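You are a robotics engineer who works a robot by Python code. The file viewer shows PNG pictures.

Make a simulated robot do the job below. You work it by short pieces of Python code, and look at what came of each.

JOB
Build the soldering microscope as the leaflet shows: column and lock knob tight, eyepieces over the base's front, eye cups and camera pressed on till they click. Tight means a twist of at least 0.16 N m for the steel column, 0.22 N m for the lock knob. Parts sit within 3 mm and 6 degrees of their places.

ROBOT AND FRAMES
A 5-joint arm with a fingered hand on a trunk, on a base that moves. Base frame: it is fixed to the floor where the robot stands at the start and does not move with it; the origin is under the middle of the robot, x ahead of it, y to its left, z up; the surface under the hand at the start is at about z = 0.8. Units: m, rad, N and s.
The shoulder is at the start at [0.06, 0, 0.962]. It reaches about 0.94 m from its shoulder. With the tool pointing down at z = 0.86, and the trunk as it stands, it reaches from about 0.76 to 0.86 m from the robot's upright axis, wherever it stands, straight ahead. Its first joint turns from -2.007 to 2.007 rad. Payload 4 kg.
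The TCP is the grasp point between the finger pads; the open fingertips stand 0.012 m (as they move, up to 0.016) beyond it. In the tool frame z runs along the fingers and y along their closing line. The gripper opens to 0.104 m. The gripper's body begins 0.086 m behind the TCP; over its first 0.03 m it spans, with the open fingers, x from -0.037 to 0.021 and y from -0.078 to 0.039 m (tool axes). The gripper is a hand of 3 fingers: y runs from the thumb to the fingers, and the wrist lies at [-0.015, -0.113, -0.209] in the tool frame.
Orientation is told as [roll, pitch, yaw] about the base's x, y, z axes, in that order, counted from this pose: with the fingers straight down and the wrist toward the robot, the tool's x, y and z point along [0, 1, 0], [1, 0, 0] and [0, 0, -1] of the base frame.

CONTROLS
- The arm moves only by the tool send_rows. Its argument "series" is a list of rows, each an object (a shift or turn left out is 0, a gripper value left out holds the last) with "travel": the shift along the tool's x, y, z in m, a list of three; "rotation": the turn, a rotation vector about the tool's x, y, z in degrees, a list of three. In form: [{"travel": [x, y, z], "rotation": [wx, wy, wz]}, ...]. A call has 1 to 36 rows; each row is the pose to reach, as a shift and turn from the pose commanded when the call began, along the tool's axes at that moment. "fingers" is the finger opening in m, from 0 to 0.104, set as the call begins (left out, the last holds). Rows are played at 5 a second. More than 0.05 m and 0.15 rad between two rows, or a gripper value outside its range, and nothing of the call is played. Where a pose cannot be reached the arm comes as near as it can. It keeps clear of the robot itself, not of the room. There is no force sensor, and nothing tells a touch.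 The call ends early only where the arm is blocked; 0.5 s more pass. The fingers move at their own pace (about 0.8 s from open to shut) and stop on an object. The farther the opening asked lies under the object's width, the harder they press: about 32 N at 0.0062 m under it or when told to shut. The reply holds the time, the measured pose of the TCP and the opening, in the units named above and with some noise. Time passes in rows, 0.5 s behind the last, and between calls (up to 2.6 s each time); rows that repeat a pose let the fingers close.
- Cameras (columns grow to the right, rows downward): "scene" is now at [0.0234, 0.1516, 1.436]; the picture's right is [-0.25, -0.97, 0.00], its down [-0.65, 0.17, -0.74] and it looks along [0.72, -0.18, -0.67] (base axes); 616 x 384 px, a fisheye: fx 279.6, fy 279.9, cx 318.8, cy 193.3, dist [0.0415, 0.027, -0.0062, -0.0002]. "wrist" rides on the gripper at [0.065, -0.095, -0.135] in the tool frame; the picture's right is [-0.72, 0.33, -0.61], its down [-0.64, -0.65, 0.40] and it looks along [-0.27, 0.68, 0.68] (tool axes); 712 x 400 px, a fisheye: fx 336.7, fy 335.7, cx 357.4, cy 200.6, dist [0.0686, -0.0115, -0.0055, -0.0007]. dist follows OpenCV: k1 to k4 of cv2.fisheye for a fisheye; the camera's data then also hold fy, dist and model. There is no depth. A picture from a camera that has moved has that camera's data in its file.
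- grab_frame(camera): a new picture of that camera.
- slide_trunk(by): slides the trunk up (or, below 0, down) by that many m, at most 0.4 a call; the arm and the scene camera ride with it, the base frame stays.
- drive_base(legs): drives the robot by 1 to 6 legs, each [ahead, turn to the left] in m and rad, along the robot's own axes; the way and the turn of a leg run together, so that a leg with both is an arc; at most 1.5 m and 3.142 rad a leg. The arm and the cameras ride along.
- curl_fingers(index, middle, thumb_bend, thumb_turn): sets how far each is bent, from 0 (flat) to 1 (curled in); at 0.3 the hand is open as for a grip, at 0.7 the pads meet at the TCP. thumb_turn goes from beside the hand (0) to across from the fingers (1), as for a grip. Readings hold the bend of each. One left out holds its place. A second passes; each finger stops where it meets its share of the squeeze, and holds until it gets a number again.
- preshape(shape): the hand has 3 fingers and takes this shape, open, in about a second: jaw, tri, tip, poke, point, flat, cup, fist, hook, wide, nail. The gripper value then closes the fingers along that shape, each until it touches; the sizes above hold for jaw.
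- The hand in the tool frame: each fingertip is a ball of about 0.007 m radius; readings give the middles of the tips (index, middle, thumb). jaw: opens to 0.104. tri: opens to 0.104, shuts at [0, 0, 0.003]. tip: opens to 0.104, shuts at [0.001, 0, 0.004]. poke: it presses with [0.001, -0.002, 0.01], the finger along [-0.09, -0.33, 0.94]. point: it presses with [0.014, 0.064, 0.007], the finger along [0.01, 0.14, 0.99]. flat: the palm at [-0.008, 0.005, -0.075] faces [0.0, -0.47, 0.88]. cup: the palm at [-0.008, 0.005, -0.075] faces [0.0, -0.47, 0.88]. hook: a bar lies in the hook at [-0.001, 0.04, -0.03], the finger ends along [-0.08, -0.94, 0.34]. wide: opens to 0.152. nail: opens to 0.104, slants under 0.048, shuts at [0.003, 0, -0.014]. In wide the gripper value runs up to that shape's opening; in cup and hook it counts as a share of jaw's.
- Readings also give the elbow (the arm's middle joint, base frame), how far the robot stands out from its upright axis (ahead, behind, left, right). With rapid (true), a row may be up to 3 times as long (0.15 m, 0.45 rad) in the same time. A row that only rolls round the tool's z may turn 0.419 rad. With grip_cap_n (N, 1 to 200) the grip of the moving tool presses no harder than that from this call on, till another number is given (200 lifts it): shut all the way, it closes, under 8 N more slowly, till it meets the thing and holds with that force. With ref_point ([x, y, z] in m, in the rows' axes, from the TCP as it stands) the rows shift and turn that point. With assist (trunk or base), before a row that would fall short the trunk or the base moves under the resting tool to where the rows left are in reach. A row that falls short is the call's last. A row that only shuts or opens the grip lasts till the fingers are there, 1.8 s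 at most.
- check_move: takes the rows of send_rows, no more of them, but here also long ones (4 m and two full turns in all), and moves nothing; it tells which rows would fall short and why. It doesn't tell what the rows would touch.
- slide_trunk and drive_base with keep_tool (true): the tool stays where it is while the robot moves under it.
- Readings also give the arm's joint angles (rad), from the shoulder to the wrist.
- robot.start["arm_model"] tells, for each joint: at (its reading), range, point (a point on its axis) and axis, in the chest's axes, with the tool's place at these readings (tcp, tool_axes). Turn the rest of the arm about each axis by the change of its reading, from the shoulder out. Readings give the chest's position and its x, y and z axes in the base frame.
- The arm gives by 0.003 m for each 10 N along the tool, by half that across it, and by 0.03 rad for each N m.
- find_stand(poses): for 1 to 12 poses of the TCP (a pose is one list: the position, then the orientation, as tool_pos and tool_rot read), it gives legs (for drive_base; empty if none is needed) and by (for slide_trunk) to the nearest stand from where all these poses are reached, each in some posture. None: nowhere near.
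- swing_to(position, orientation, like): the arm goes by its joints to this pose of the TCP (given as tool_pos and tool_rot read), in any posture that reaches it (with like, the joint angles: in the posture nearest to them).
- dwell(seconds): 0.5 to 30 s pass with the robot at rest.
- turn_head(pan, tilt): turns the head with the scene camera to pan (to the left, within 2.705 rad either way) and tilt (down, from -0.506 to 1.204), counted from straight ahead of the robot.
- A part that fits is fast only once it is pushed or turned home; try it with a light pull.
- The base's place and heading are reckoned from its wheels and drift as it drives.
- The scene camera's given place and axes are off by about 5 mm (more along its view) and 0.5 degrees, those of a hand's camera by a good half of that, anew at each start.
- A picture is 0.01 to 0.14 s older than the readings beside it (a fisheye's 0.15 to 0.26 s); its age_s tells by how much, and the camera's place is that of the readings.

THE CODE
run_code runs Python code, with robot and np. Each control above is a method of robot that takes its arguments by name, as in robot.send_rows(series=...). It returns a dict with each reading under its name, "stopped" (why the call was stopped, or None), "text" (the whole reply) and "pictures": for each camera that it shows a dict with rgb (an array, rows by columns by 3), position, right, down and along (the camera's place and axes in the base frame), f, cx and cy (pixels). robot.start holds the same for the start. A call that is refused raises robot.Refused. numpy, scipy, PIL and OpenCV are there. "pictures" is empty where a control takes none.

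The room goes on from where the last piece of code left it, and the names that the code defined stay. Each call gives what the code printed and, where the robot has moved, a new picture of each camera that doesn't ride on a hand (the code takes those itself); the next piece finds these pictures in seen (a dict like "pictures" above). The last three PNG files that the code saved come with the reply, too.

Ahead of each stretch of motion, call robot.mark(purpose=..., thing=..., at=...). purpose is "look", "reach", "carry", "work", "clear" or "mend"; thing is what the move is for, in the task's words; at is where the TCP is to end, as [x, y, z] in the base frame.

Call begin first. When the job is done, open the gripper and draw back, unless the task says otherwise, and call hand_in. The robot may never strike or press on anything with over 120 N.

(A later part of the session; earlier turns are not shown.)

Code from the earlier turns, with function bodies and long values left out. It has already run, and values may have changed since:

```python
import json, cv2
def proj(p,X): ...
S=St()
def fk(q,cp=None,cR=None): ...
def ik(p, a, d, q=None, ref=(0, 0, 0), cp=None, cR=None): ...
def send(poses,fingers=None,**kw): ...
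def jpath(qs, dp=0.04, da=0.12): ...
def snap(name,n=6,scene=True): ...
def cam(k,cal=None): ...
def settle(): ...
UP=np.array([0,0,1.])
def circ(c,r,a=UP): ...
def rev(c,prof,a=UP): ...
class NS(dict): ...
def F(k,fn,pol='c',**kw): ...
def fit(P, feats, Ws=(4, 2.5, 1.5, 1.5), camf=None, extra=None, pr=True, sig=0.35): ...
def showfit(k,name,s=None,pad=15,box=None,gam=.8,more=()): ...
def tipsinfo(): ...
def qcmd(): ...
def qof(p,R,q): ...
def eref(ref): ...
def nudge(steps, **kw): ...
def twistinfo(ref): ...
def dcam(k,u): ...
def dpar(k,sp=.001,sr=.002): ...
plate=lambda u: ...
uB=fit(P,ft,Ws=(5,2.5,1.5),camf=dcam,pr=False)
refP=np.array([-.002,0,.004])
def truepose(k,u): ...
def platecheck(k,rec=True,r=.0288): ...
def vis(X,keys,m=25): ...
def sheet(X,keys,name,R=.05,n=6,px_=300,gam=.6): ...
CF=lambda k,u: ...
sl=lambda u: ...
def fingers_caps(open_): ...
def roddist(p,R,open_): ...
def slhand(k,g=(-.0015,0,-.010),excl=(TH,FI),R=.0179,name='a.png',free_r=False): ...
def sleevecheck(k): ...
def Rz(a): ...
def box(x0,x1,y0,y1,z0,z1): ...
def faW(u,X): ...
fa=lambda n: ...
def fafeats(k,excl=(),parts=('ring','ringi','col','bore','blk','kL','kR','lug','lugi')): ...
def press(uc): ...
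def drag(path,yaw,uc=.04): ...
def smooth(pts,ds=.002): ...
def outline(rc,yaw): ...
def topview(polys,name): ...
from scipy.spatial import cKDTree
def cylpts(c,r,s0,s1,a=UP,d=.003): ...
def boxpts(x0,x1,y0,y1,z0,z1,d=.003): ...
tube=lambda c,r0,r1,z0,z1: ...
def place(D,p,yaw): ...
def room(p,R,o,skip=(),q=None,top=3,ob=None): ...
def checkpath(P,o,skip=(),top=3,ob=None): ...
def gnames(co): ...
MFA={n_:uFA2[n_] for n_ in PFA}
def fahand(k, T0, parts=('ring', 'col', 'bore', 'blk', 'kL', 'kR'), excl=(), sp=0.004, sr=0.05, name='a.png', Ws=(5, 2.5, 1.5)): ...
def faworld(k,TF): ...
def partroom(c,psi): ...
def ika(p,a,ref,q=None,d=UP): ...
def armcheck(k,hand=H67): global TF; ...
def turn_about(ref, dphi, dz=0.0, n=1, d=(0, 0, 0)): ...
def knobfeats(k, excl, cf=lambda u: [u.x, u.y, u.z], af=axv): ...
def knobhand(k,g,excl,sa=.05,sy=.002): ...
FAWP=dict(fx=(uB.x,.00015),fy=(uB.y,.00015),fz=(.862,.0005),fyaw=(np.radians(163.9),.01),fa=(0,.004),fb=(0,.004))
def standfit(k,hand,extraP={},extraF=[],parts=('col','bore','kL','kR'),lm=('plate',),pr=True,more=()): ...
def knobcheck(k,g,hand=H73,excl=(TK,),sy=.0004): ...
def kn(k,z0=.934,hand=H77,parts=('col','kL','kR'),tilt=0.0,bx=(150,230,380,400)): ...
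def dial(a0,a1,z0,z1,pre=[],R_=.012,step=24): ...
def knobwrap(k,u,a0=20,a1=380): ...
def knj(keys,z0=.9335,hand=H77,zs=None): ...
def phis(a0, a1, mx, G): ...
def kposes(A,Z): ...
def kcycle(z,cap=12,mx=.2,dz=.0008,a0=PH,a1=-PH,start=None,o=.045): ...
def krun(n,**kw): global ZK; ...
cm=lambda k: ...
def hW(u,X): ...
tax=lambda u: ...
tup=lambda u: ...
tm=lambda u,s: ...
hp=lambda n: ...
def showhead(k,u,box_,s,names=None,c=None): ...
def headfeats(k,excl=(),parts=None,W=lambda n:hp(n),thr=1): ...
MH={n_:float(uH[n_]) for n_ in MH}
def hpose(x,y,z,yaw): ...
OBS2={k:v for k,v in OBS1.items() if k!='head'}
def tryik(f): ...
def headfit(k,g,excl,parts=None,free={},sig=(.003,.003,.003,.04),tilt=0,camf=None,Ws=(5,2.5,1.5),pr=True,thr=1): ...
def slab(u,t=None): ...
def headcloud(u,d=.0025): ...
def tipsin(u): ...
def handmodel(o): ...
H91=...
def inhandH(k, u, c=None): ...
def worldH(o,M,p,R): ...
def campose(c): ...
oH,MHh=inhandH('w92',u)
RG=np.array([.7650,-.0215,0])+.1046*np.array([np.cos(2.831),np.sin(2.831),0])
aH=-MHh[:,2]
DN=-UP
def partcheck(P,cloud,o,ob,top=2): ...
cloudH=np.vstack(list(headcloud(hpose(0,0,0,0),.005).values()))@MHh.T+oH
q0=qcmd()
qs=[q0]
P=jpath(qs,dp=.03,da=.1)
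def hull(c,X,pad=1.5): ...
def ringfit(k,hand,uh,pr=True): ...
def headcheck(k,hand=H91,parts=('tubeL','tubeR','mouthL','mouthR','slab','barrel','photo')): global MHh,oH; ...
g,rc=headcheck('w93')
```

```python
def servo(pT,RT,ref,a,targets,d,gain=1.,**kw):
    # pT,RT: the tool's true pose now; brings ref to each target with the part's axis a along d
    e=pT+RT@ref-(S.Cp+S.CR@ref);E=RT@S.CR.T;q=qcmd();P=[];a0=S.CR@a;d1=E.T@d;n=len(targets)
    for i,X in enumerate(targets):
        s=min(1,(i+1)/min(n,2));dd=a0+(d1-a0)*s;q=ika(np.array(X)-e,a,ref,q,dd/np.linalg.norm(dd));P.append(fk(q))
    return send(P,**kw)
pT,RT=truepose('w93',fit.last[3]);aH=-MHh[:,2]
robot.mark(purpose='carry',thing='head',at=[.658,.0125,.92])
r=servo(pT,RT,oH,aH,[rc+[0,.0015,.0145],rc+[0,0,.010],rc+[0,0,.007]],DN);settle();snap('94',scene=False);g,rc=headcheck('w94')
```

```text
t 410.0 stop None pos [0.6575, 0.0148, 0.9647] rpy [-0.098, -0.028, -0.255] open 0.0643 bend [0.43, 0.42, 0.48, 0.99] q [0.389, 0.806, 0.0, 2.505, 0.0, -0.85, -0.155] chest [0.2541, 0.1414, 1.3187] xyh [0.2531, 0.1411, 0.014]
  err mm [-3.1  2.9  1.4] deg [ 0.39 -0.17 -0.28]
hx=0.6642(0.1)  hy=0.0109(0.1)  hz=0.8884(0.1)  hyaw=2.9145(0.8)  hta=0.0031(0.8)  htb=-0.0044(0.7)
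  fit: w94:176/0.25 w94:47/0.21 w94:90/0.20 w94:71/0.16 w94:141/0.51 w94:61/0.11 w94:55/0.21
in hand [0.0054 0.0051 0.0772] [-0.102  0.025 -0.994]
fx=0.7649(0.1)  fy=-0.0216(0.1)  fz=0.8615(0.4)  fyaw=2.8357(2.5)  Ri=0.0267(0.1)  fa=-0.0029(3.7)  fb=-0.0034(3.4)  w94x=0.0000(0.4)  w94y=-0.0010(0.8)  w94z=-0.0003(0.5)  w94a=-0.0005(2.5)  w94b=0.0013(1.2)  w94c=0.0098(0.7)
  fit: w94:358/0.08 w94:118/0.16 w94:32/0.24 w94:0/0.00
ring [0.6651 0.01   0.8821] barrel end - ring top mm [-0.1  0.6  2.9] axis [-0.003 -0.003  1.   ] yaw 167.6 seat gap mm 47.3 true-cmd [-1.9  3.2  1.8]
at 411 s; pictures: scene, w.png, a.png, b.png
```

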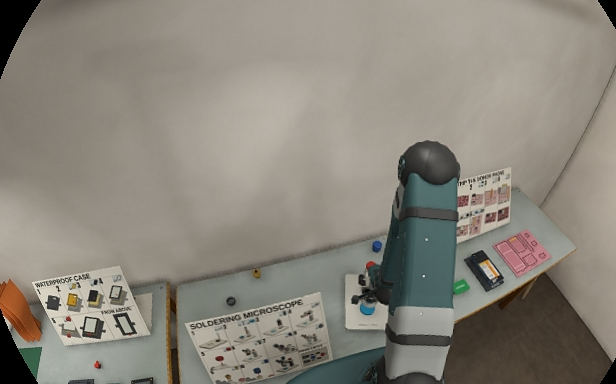

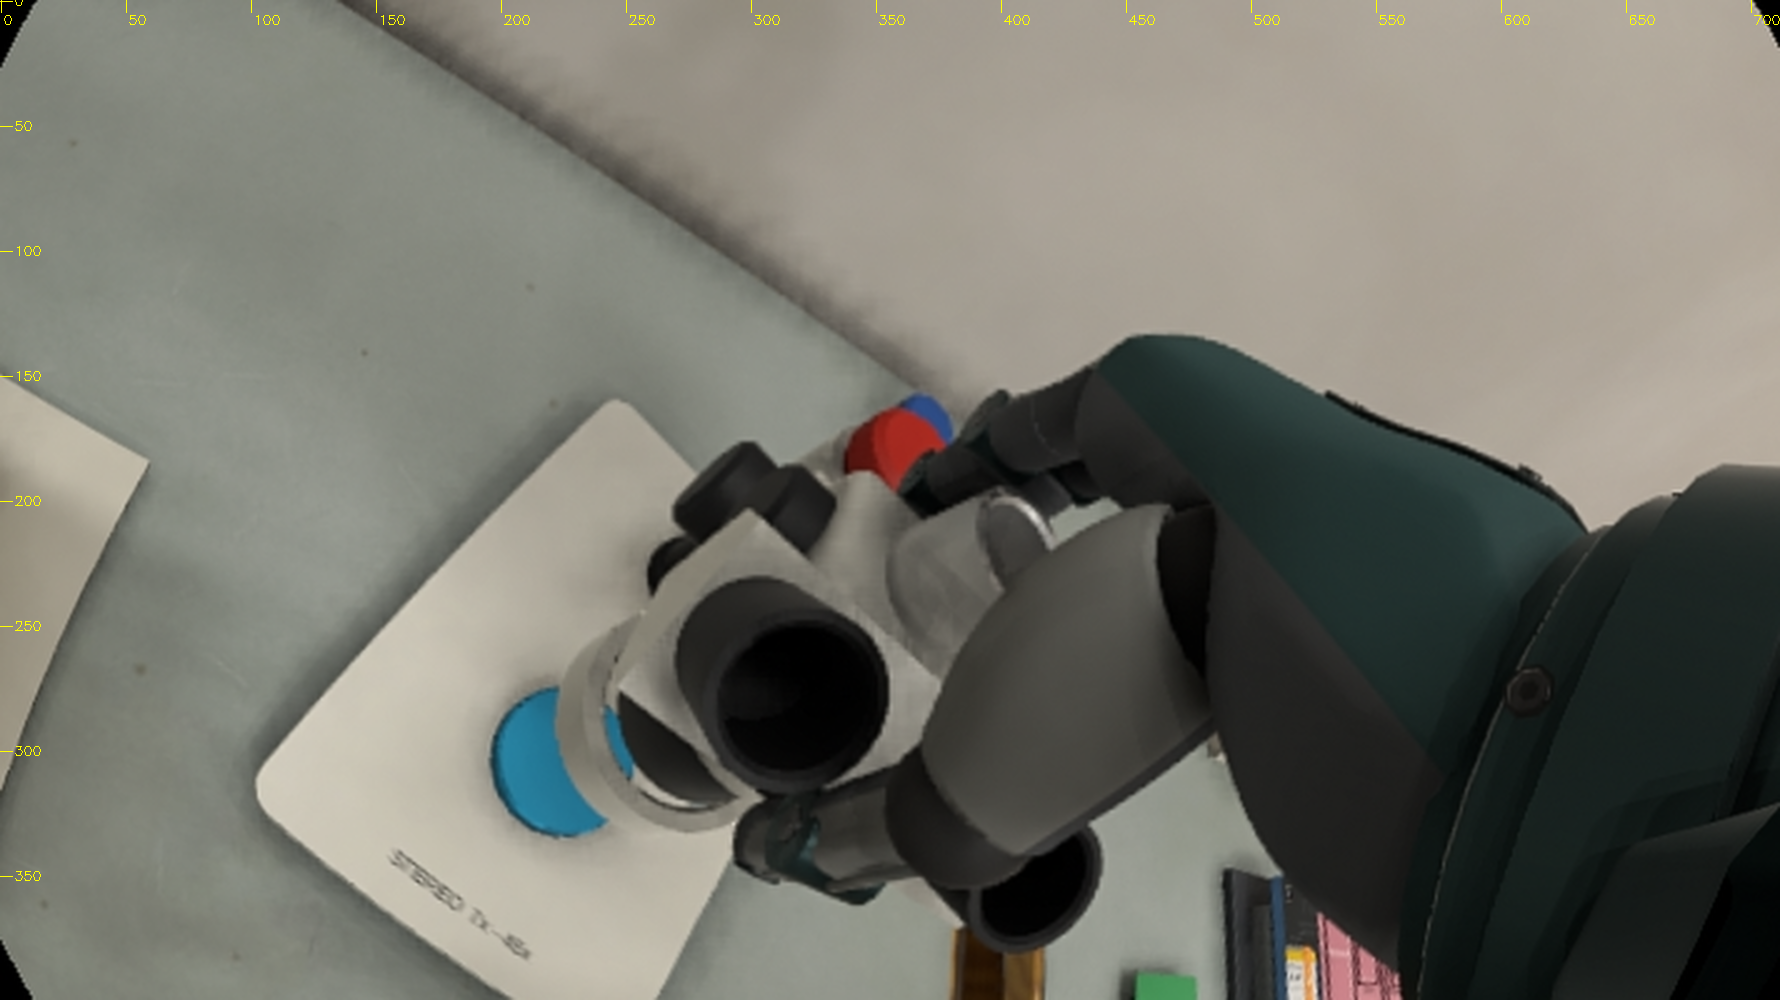

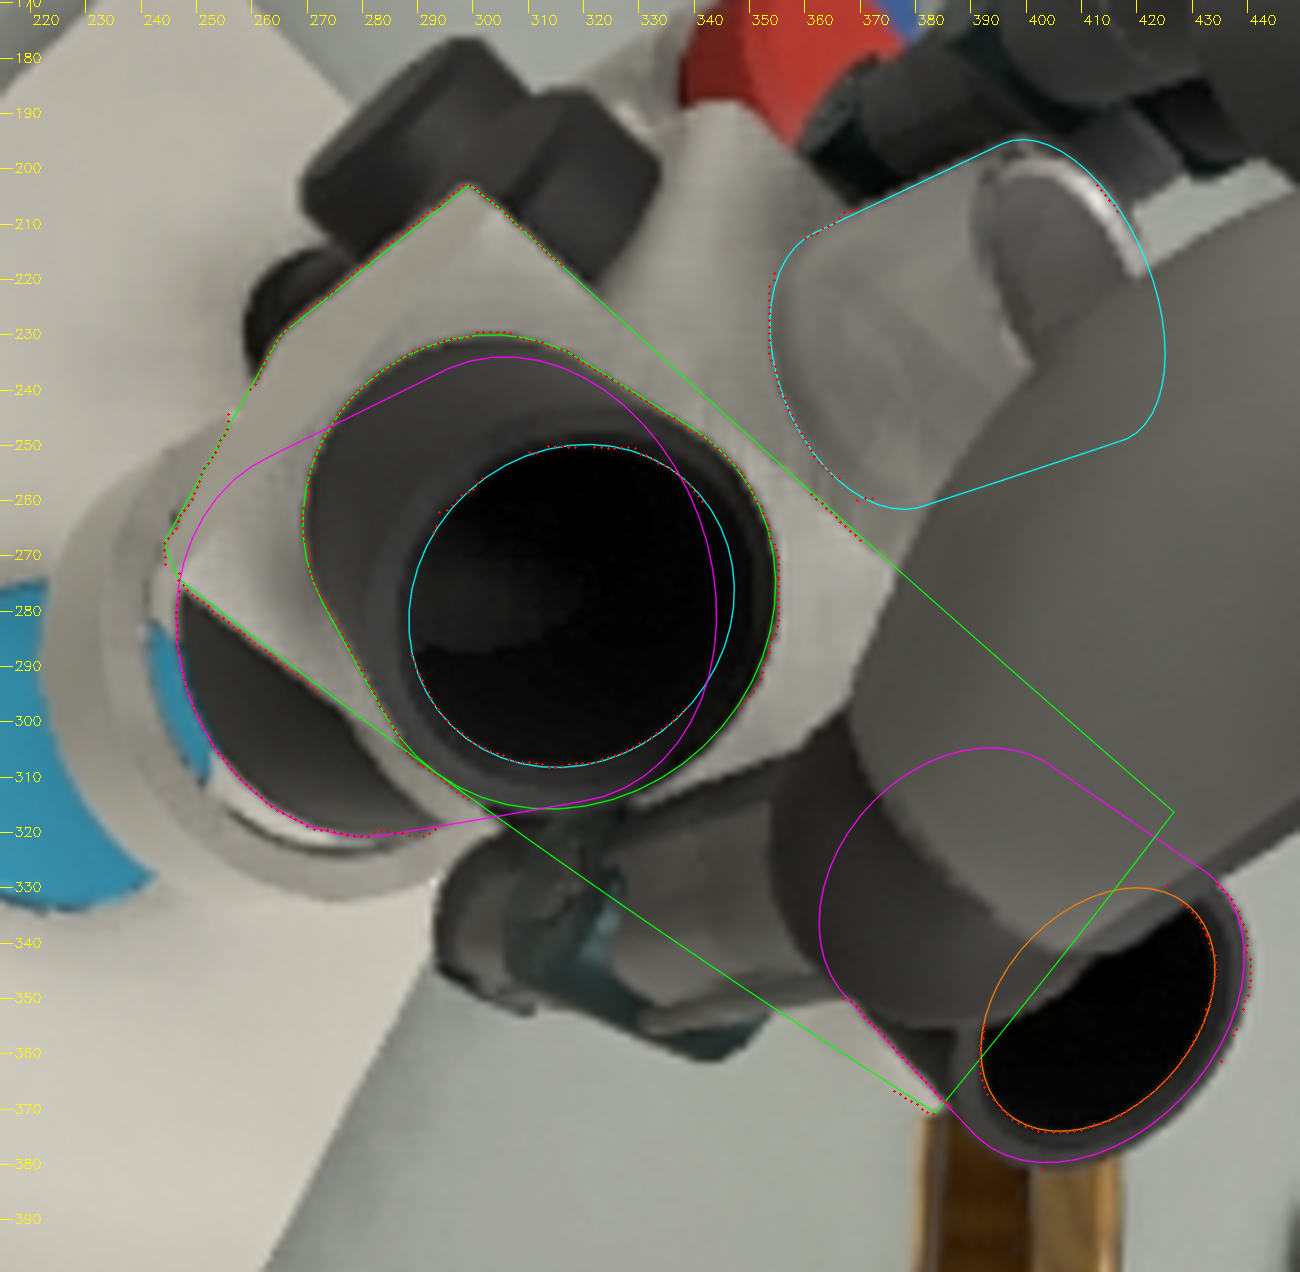

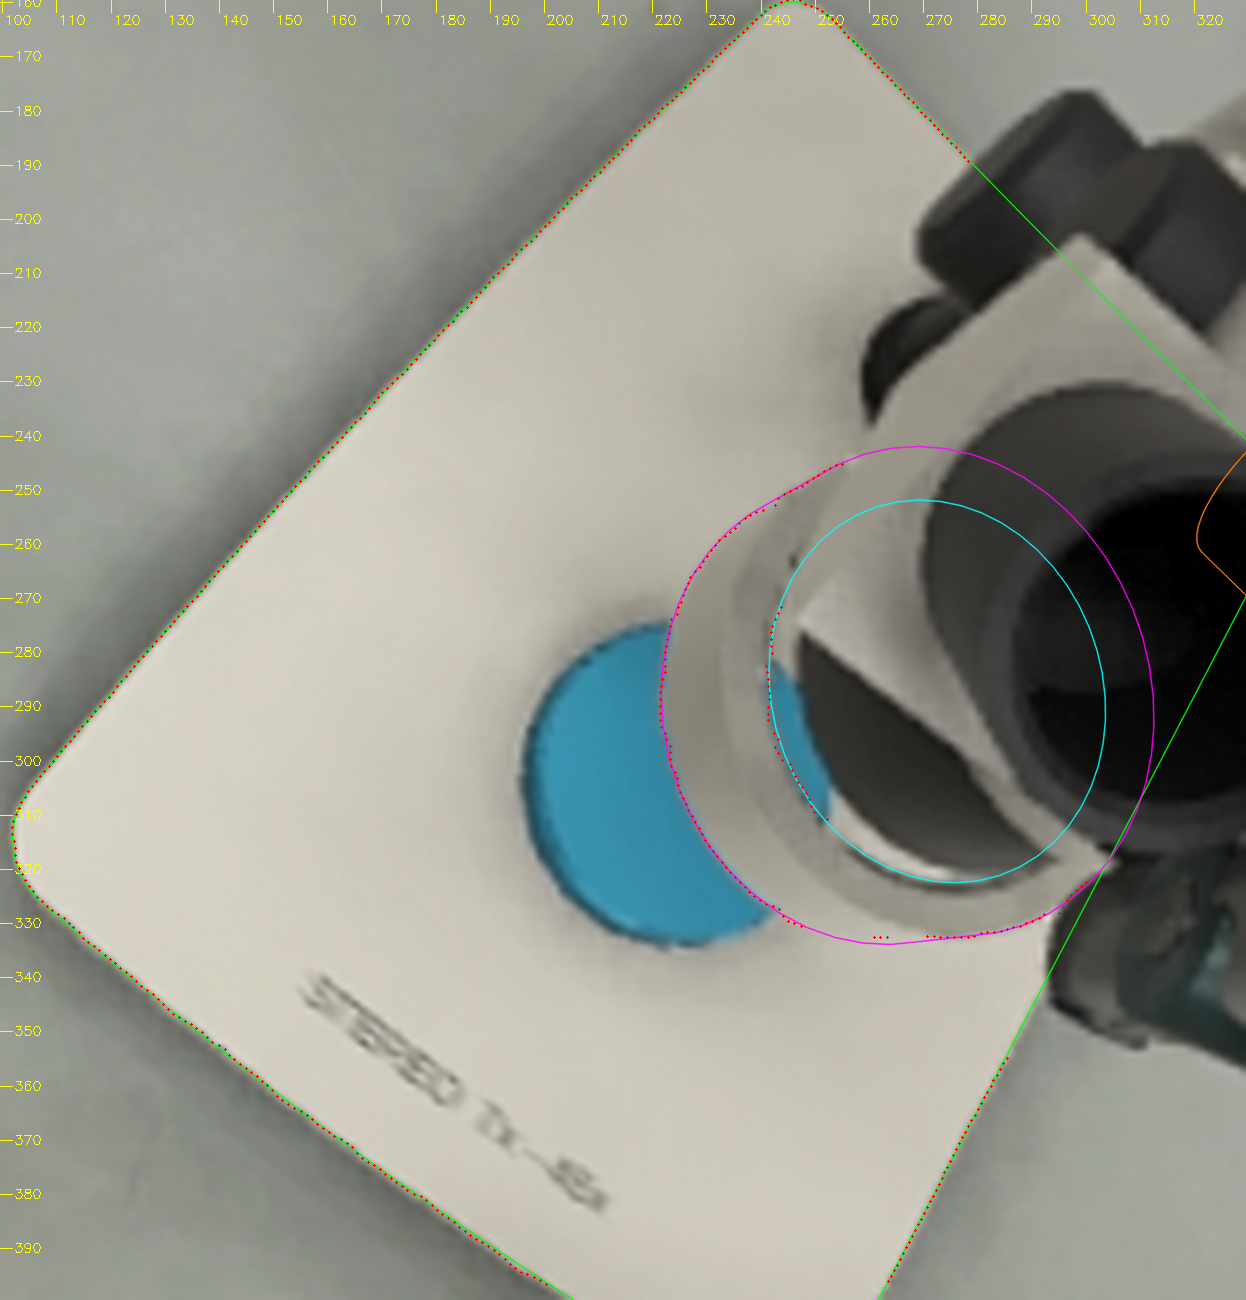

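```python
pT,RT=truepose('w94',fit.last[3]);aH=-MHh[:,2];e0=eref(oH)
r=servo(pT,RT,oH,aH,[rc+[0,0,z] for z in(.003,0,-.004,-.009)],DN);e1=eref(oH);print(((e1-e0)*1e3).round(1))
if e1[2]-e0[2]<.002 and not r['stopped']:
    r=nudge([[0,0,-z] for z in(.006,.014,.022,.027)],ref=oH);print(((eref(oH)-e0)*1e3).round(1))
settle();snap('95',scene=False);tipsinfo()
```

```text
t 412.2 stop None pos [0.6585, 0.0151, 0.9507] rpy [-0.105, -0.028, -0.244] open 0.0643 bend [0.43, 0.42, 0.48, 0.99] q [0.389, 0.864, 0.0, 2.48, 0.0, -0.885, -0.168] chest [0.2542, 0.1414, 1.3187] xyh [0.2531, 0.1411, 0.014]
  err mm [-2.4  3.6  2.3] deg [ 0.15 -0.25  0.1 ]
[ 0.8 -2.1  0.5]
t 413.4 stop None pos [0.6593, 0.0152, 0.9205] rpy [-0.105, -0.023, -0.243] open 0.0643 bend [0.43, 0.42, 0.48, 0.99] q [0.387, 0.963, 0.0, 2.426, 0.0, -0.925, -0.168] chest [0.2544, 0.1413, 1.3187] xyh [0.2531, 0.1411, 0.014]
  err mm [-1.6  3.7 -0.9] deg [0.22 0.03 0.16]
[-0.2 -0.8 -2.1]
t 413.9 bend [0.43, 0.42, 0.48, 0.99] open 0.0643 tips [[0.0053, 0.0415, 0.004], [-0.0112, 0.0431, 0.0046], [0.0012, -0.0403, 0.0028]] h [ 0.0307  0.0317 -0.0339] v [ 0.0282  0.0296 -0.022 ]
at 414 s; pictures: scene, w.png
```

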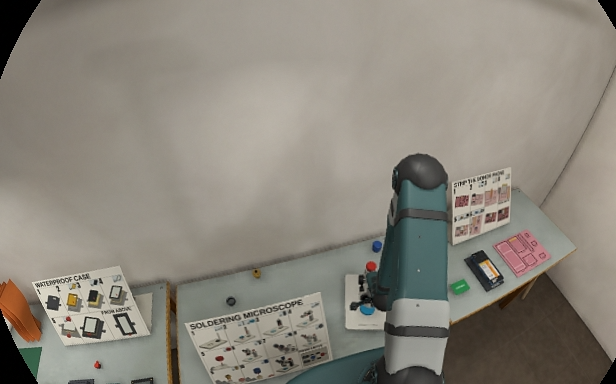

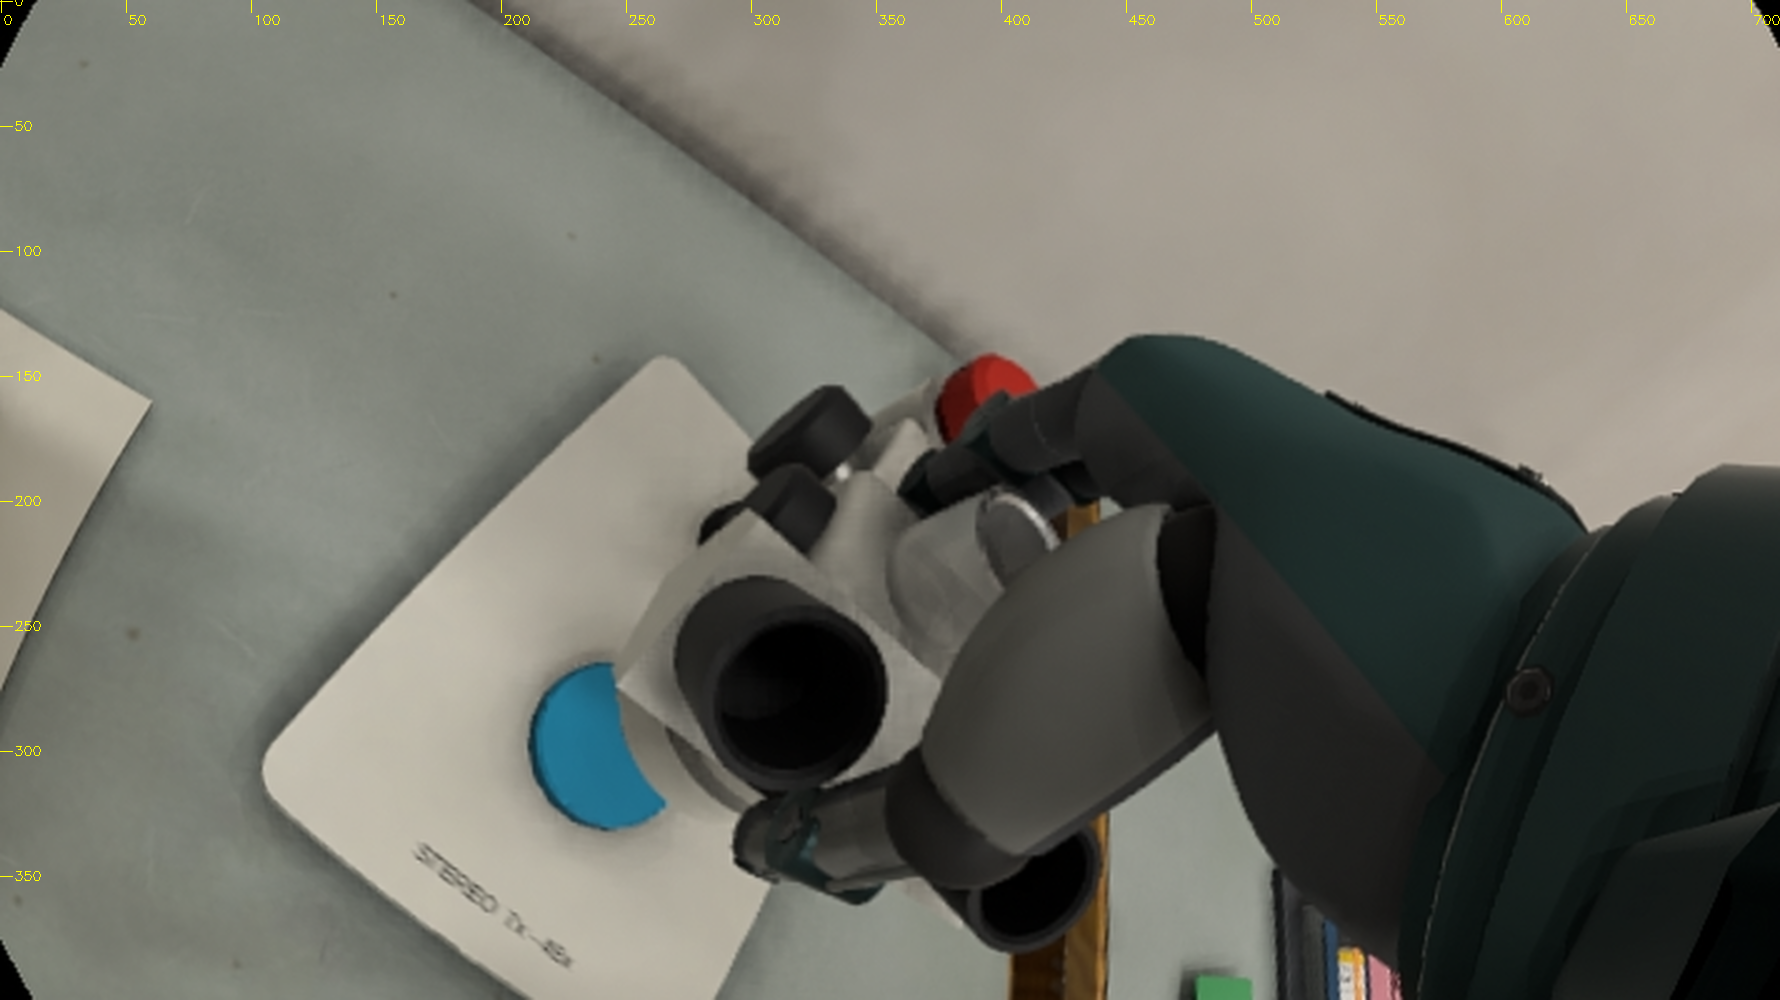

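```python
g,rc=headcheck('w95',parts=('tubeL','tubeR','mouthL','mouthR','slab','photo')); print({k:round(float(v),4) for k,v in uB.items() if k[0]!='w'})
```

```text
hx=0.6637(0.1)  hy=0.0092(0.2)  hz=0.8444(0.1)  hyaw=2.9239(0.9)  hta=-0.0068(1.2)  htb=0.0055(1.3)
  fit: w95:175/0.29 w95:79/0.73 w95:101/0.20 w95:71/0.11 w95:98/0.38 w95:54/0.21
in hand [0.0051 0.0049 0.0771] [-0.096  0.027 -0.995]
fx=0.7648(0.1)  fy=-0.0215(0.1)  fz=0.8615(0.5)  fyaw=2.8345(4.0)  Ri=0.0264(0.3)  fa=-0.0012(4.0)  fb=-0.0043(3.6)  w95x=0.0004(0.3)  w95y=-0.0002(0.8)  w95z=0.0008(0.5)  w95a=0.0011(2.8)  w95b=0.0017(1.2)  w95c=0.0086(0.6)
  fit: w95:376/0.07 w95:22/0.36 w95:0/0.00 w95:0/0.00
ring [0.665  0.0101 0.8821] barrel end - ring top mm [ -0.4  -0.2 -40.1] axis [0.007 0.006 1.   ] yaw 168.0 seat gap mm 4.4 true-cmd [-2.1  3.3  0.7]
{'x': 0.765, 'y': -0.0216, 'ang': -0.283, 'off': -0.0701, 'Lx': 0.2403, 'Ly': 0.1702, 'rc': 0.0125, 'zb': 0.7789, 'rf': 0.0217, 'zf': 0.7863, 'zs': 0.8019, 'rs': 0.0045, 'ch': 0.0021, 'ex': 0.8291, 'ey': -0.1676, 'ez': 0.8063, 'er': 0.009, 'cx': 0.9174, 'cy': -0.0057, 'cz': 0.806, 'cr': 0.0126, 'rx': 0.9063, 'ry': 0.0988, 'rz': 0.7808, 'rr': 0.0341, 'L': 0.1214, 'topw17': 0.9125, 'topw18': 0.9122, 'topw19': 0.9116, 'topw21': 0.9117, 'topw22': 0.9127, 'topw23': 0.9106}
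at 414 s; pictures: a.png, b.png
```

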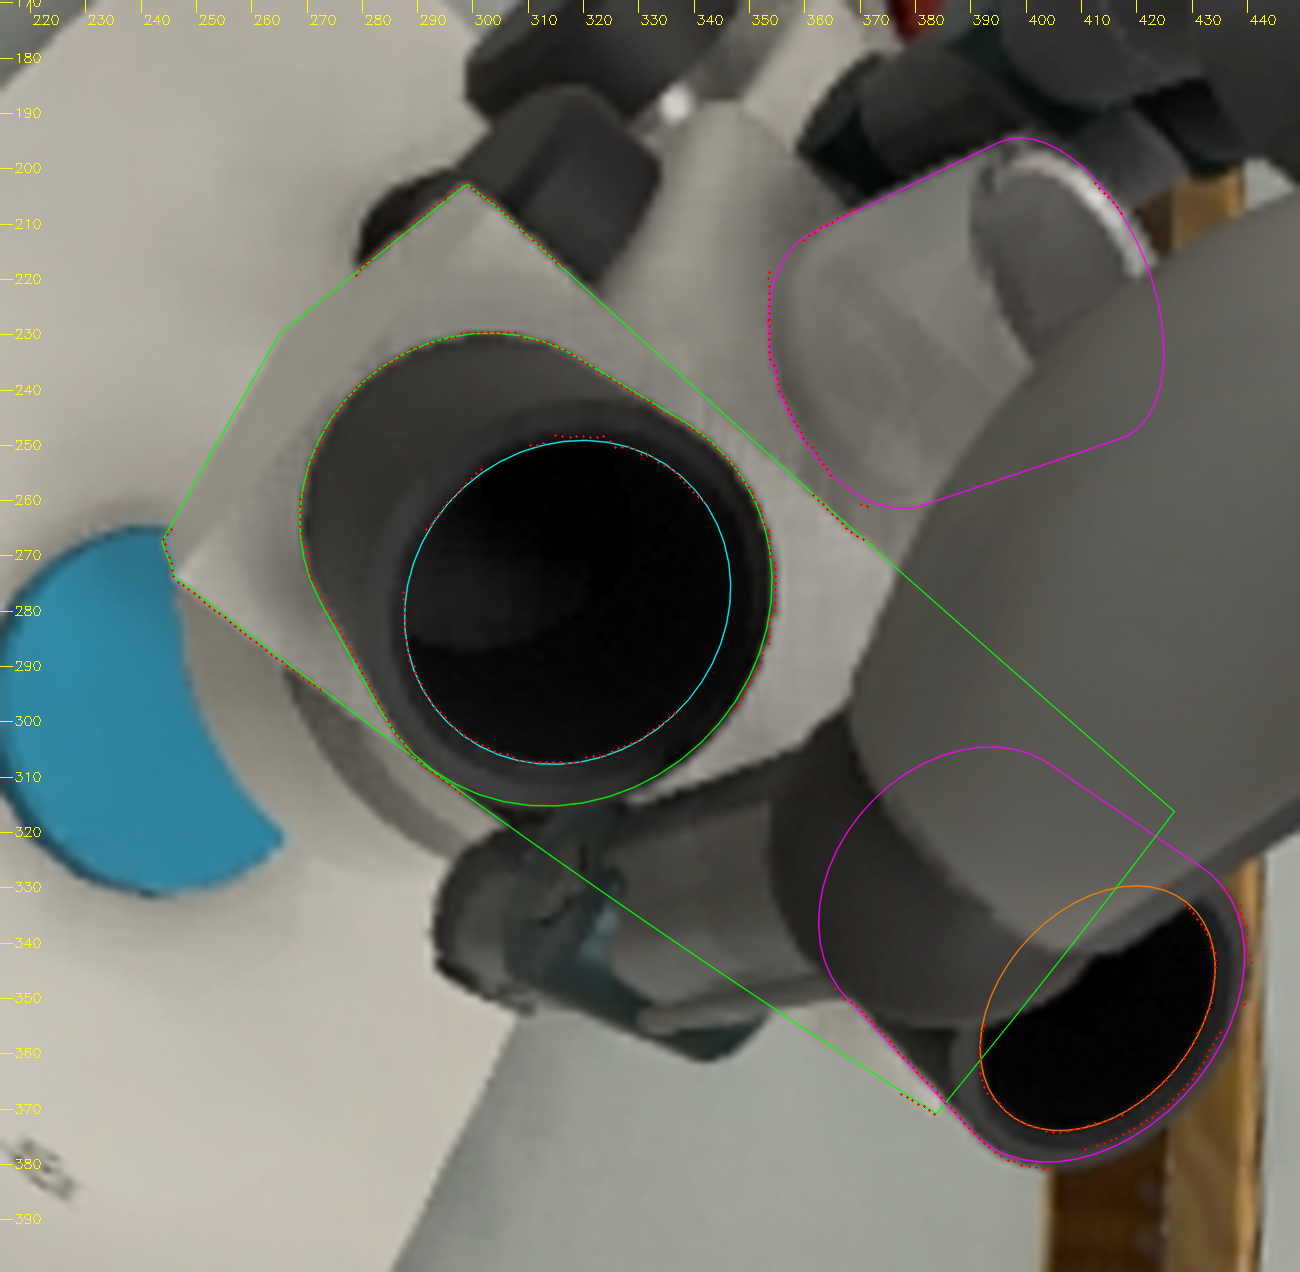

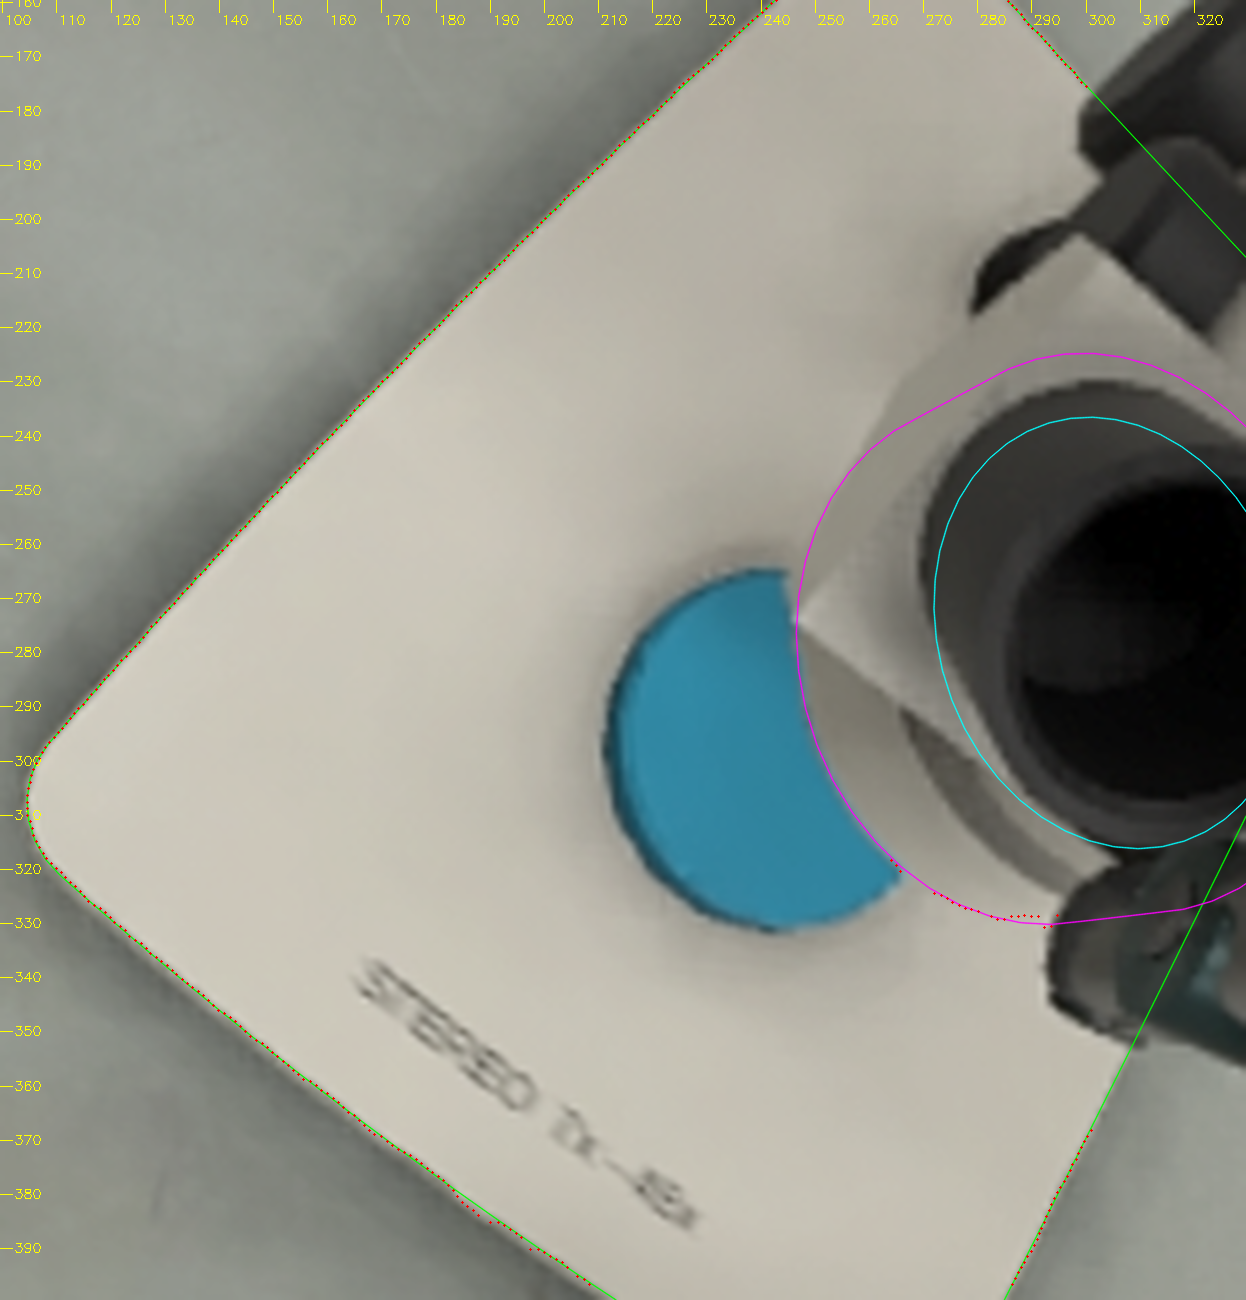

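```python
r=nudge([[0,0,-z] for z in(.002,.004,.0055,.0065)],ref=oH);print(((eref(oH)-e0)*1e3).round(1))
G1=S.Cp+S.CR@refP;y0=S.CR[:,1].copy();off=Rz(g.hyaw)@[.006,0,0];q=qcmd();P=[(S.Cp,S.CR)]
for th in(-1.5,-3.8,-5.5,-6.2):
    M_=Rz(np.radians(th));q,e=ik(G1+M_@off-off+[0,0,.0007],[0,1,0],M_@y0,q,refP);P.append(fk(q))
robot.mark(purpose='work',thing='head',at=P[-1][0].tolist())
r=send(P,fingers=0,grip_cap_n=10);settle();snap('96',scene=False)
g0=NS(g);g0.update(hz=.8407,hyaw=np.radians(163),hta=0,htb=0,hx=.6637,hy=.0092);oH,MHh=inhandH('w96',g0)
g,rc=headcheck('w96',parts=('tubeL','tubeR','mouthL','mouthR','slab','photo'))
```

```text
t 414.9 stop None pos [0.6585, 0.0136, 0.9168] rpy [-0.105, -0.023, -0.243] open 0.0643 bend [0.43, 0.42, 0.48, 0.99] q [0.389, 0.984, 0.0, 2.416, 0.0, -0.934, -0.168] chest [0.2544, 0.1413, 1.3187] xyh [0.2531, 0.1411, 0.014]
  err mm [-2.4  2.1  1.9] deg [0.22 0.03 0.16]
[ 0.1 -0.9  0.4]
t 416.3 stop None pos [0.6587, 0.0138, 0.9165] rpy [-0.031, -0.025, -0.352] open 0.0708 bend [0.43, 0.42, 0.44, 0.99] q [0.4, 0.986, 0.0, 2.416, 0.0, -0.934, -0.047] chest [0.2545, 0.1412, 1.3187] xyh [0.2531, 0.1411, 0.014]
  err mm [-2.5  2.   0.7] deg [ 0.05 -0.06  0.11]
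hx=0.6637(0.1)  hy=0.0108(0.2)  hz=0.8395(0.1)  hyaw=2.8165(0.9)  hta=0.0182(1.3)  htb=-0.0054(1.3)
  fit: w96:179/0.23 w96:60/0.48 w96:104/0.24 w96:64/0.13 w96:87/0.33 w96:50/0.23
in hand [0.0012 0.0047 0.0777] [-0.049  0.027 -0.999]
fx=0.7649(0.1)  fy=-0.0215(0.1)  fz=0.8616(0.5)  fyaw=2.8332(5.4)  Ri=0.0264(0.3)  fa=-0.0009(4.0)  fb=-0.0031(3.6)  w96x=0.0005(0.3)  w96y=-0.0009(0.8)  w96z=-0.0002(0.5)  w96a=0.0019(2.8)  w96b=0.0015(1.2)  w96c=0.0088(0.5)
  fit: w96:368/0.08 w96:12/0.37 w96:0/0.00 w96:0/0.00
ring [0.6651 0.0102 0.8823] barrel end - ring top mm [ -0.3   0.8 -46.3] axis [-0.004 -0.02   1.   ] yaw 161.9 seat gap mm -1.9 true-cmd [-2.2  2.7  0.8]
at 417 s; pictures: scene, w.png, a.png, b.png
```

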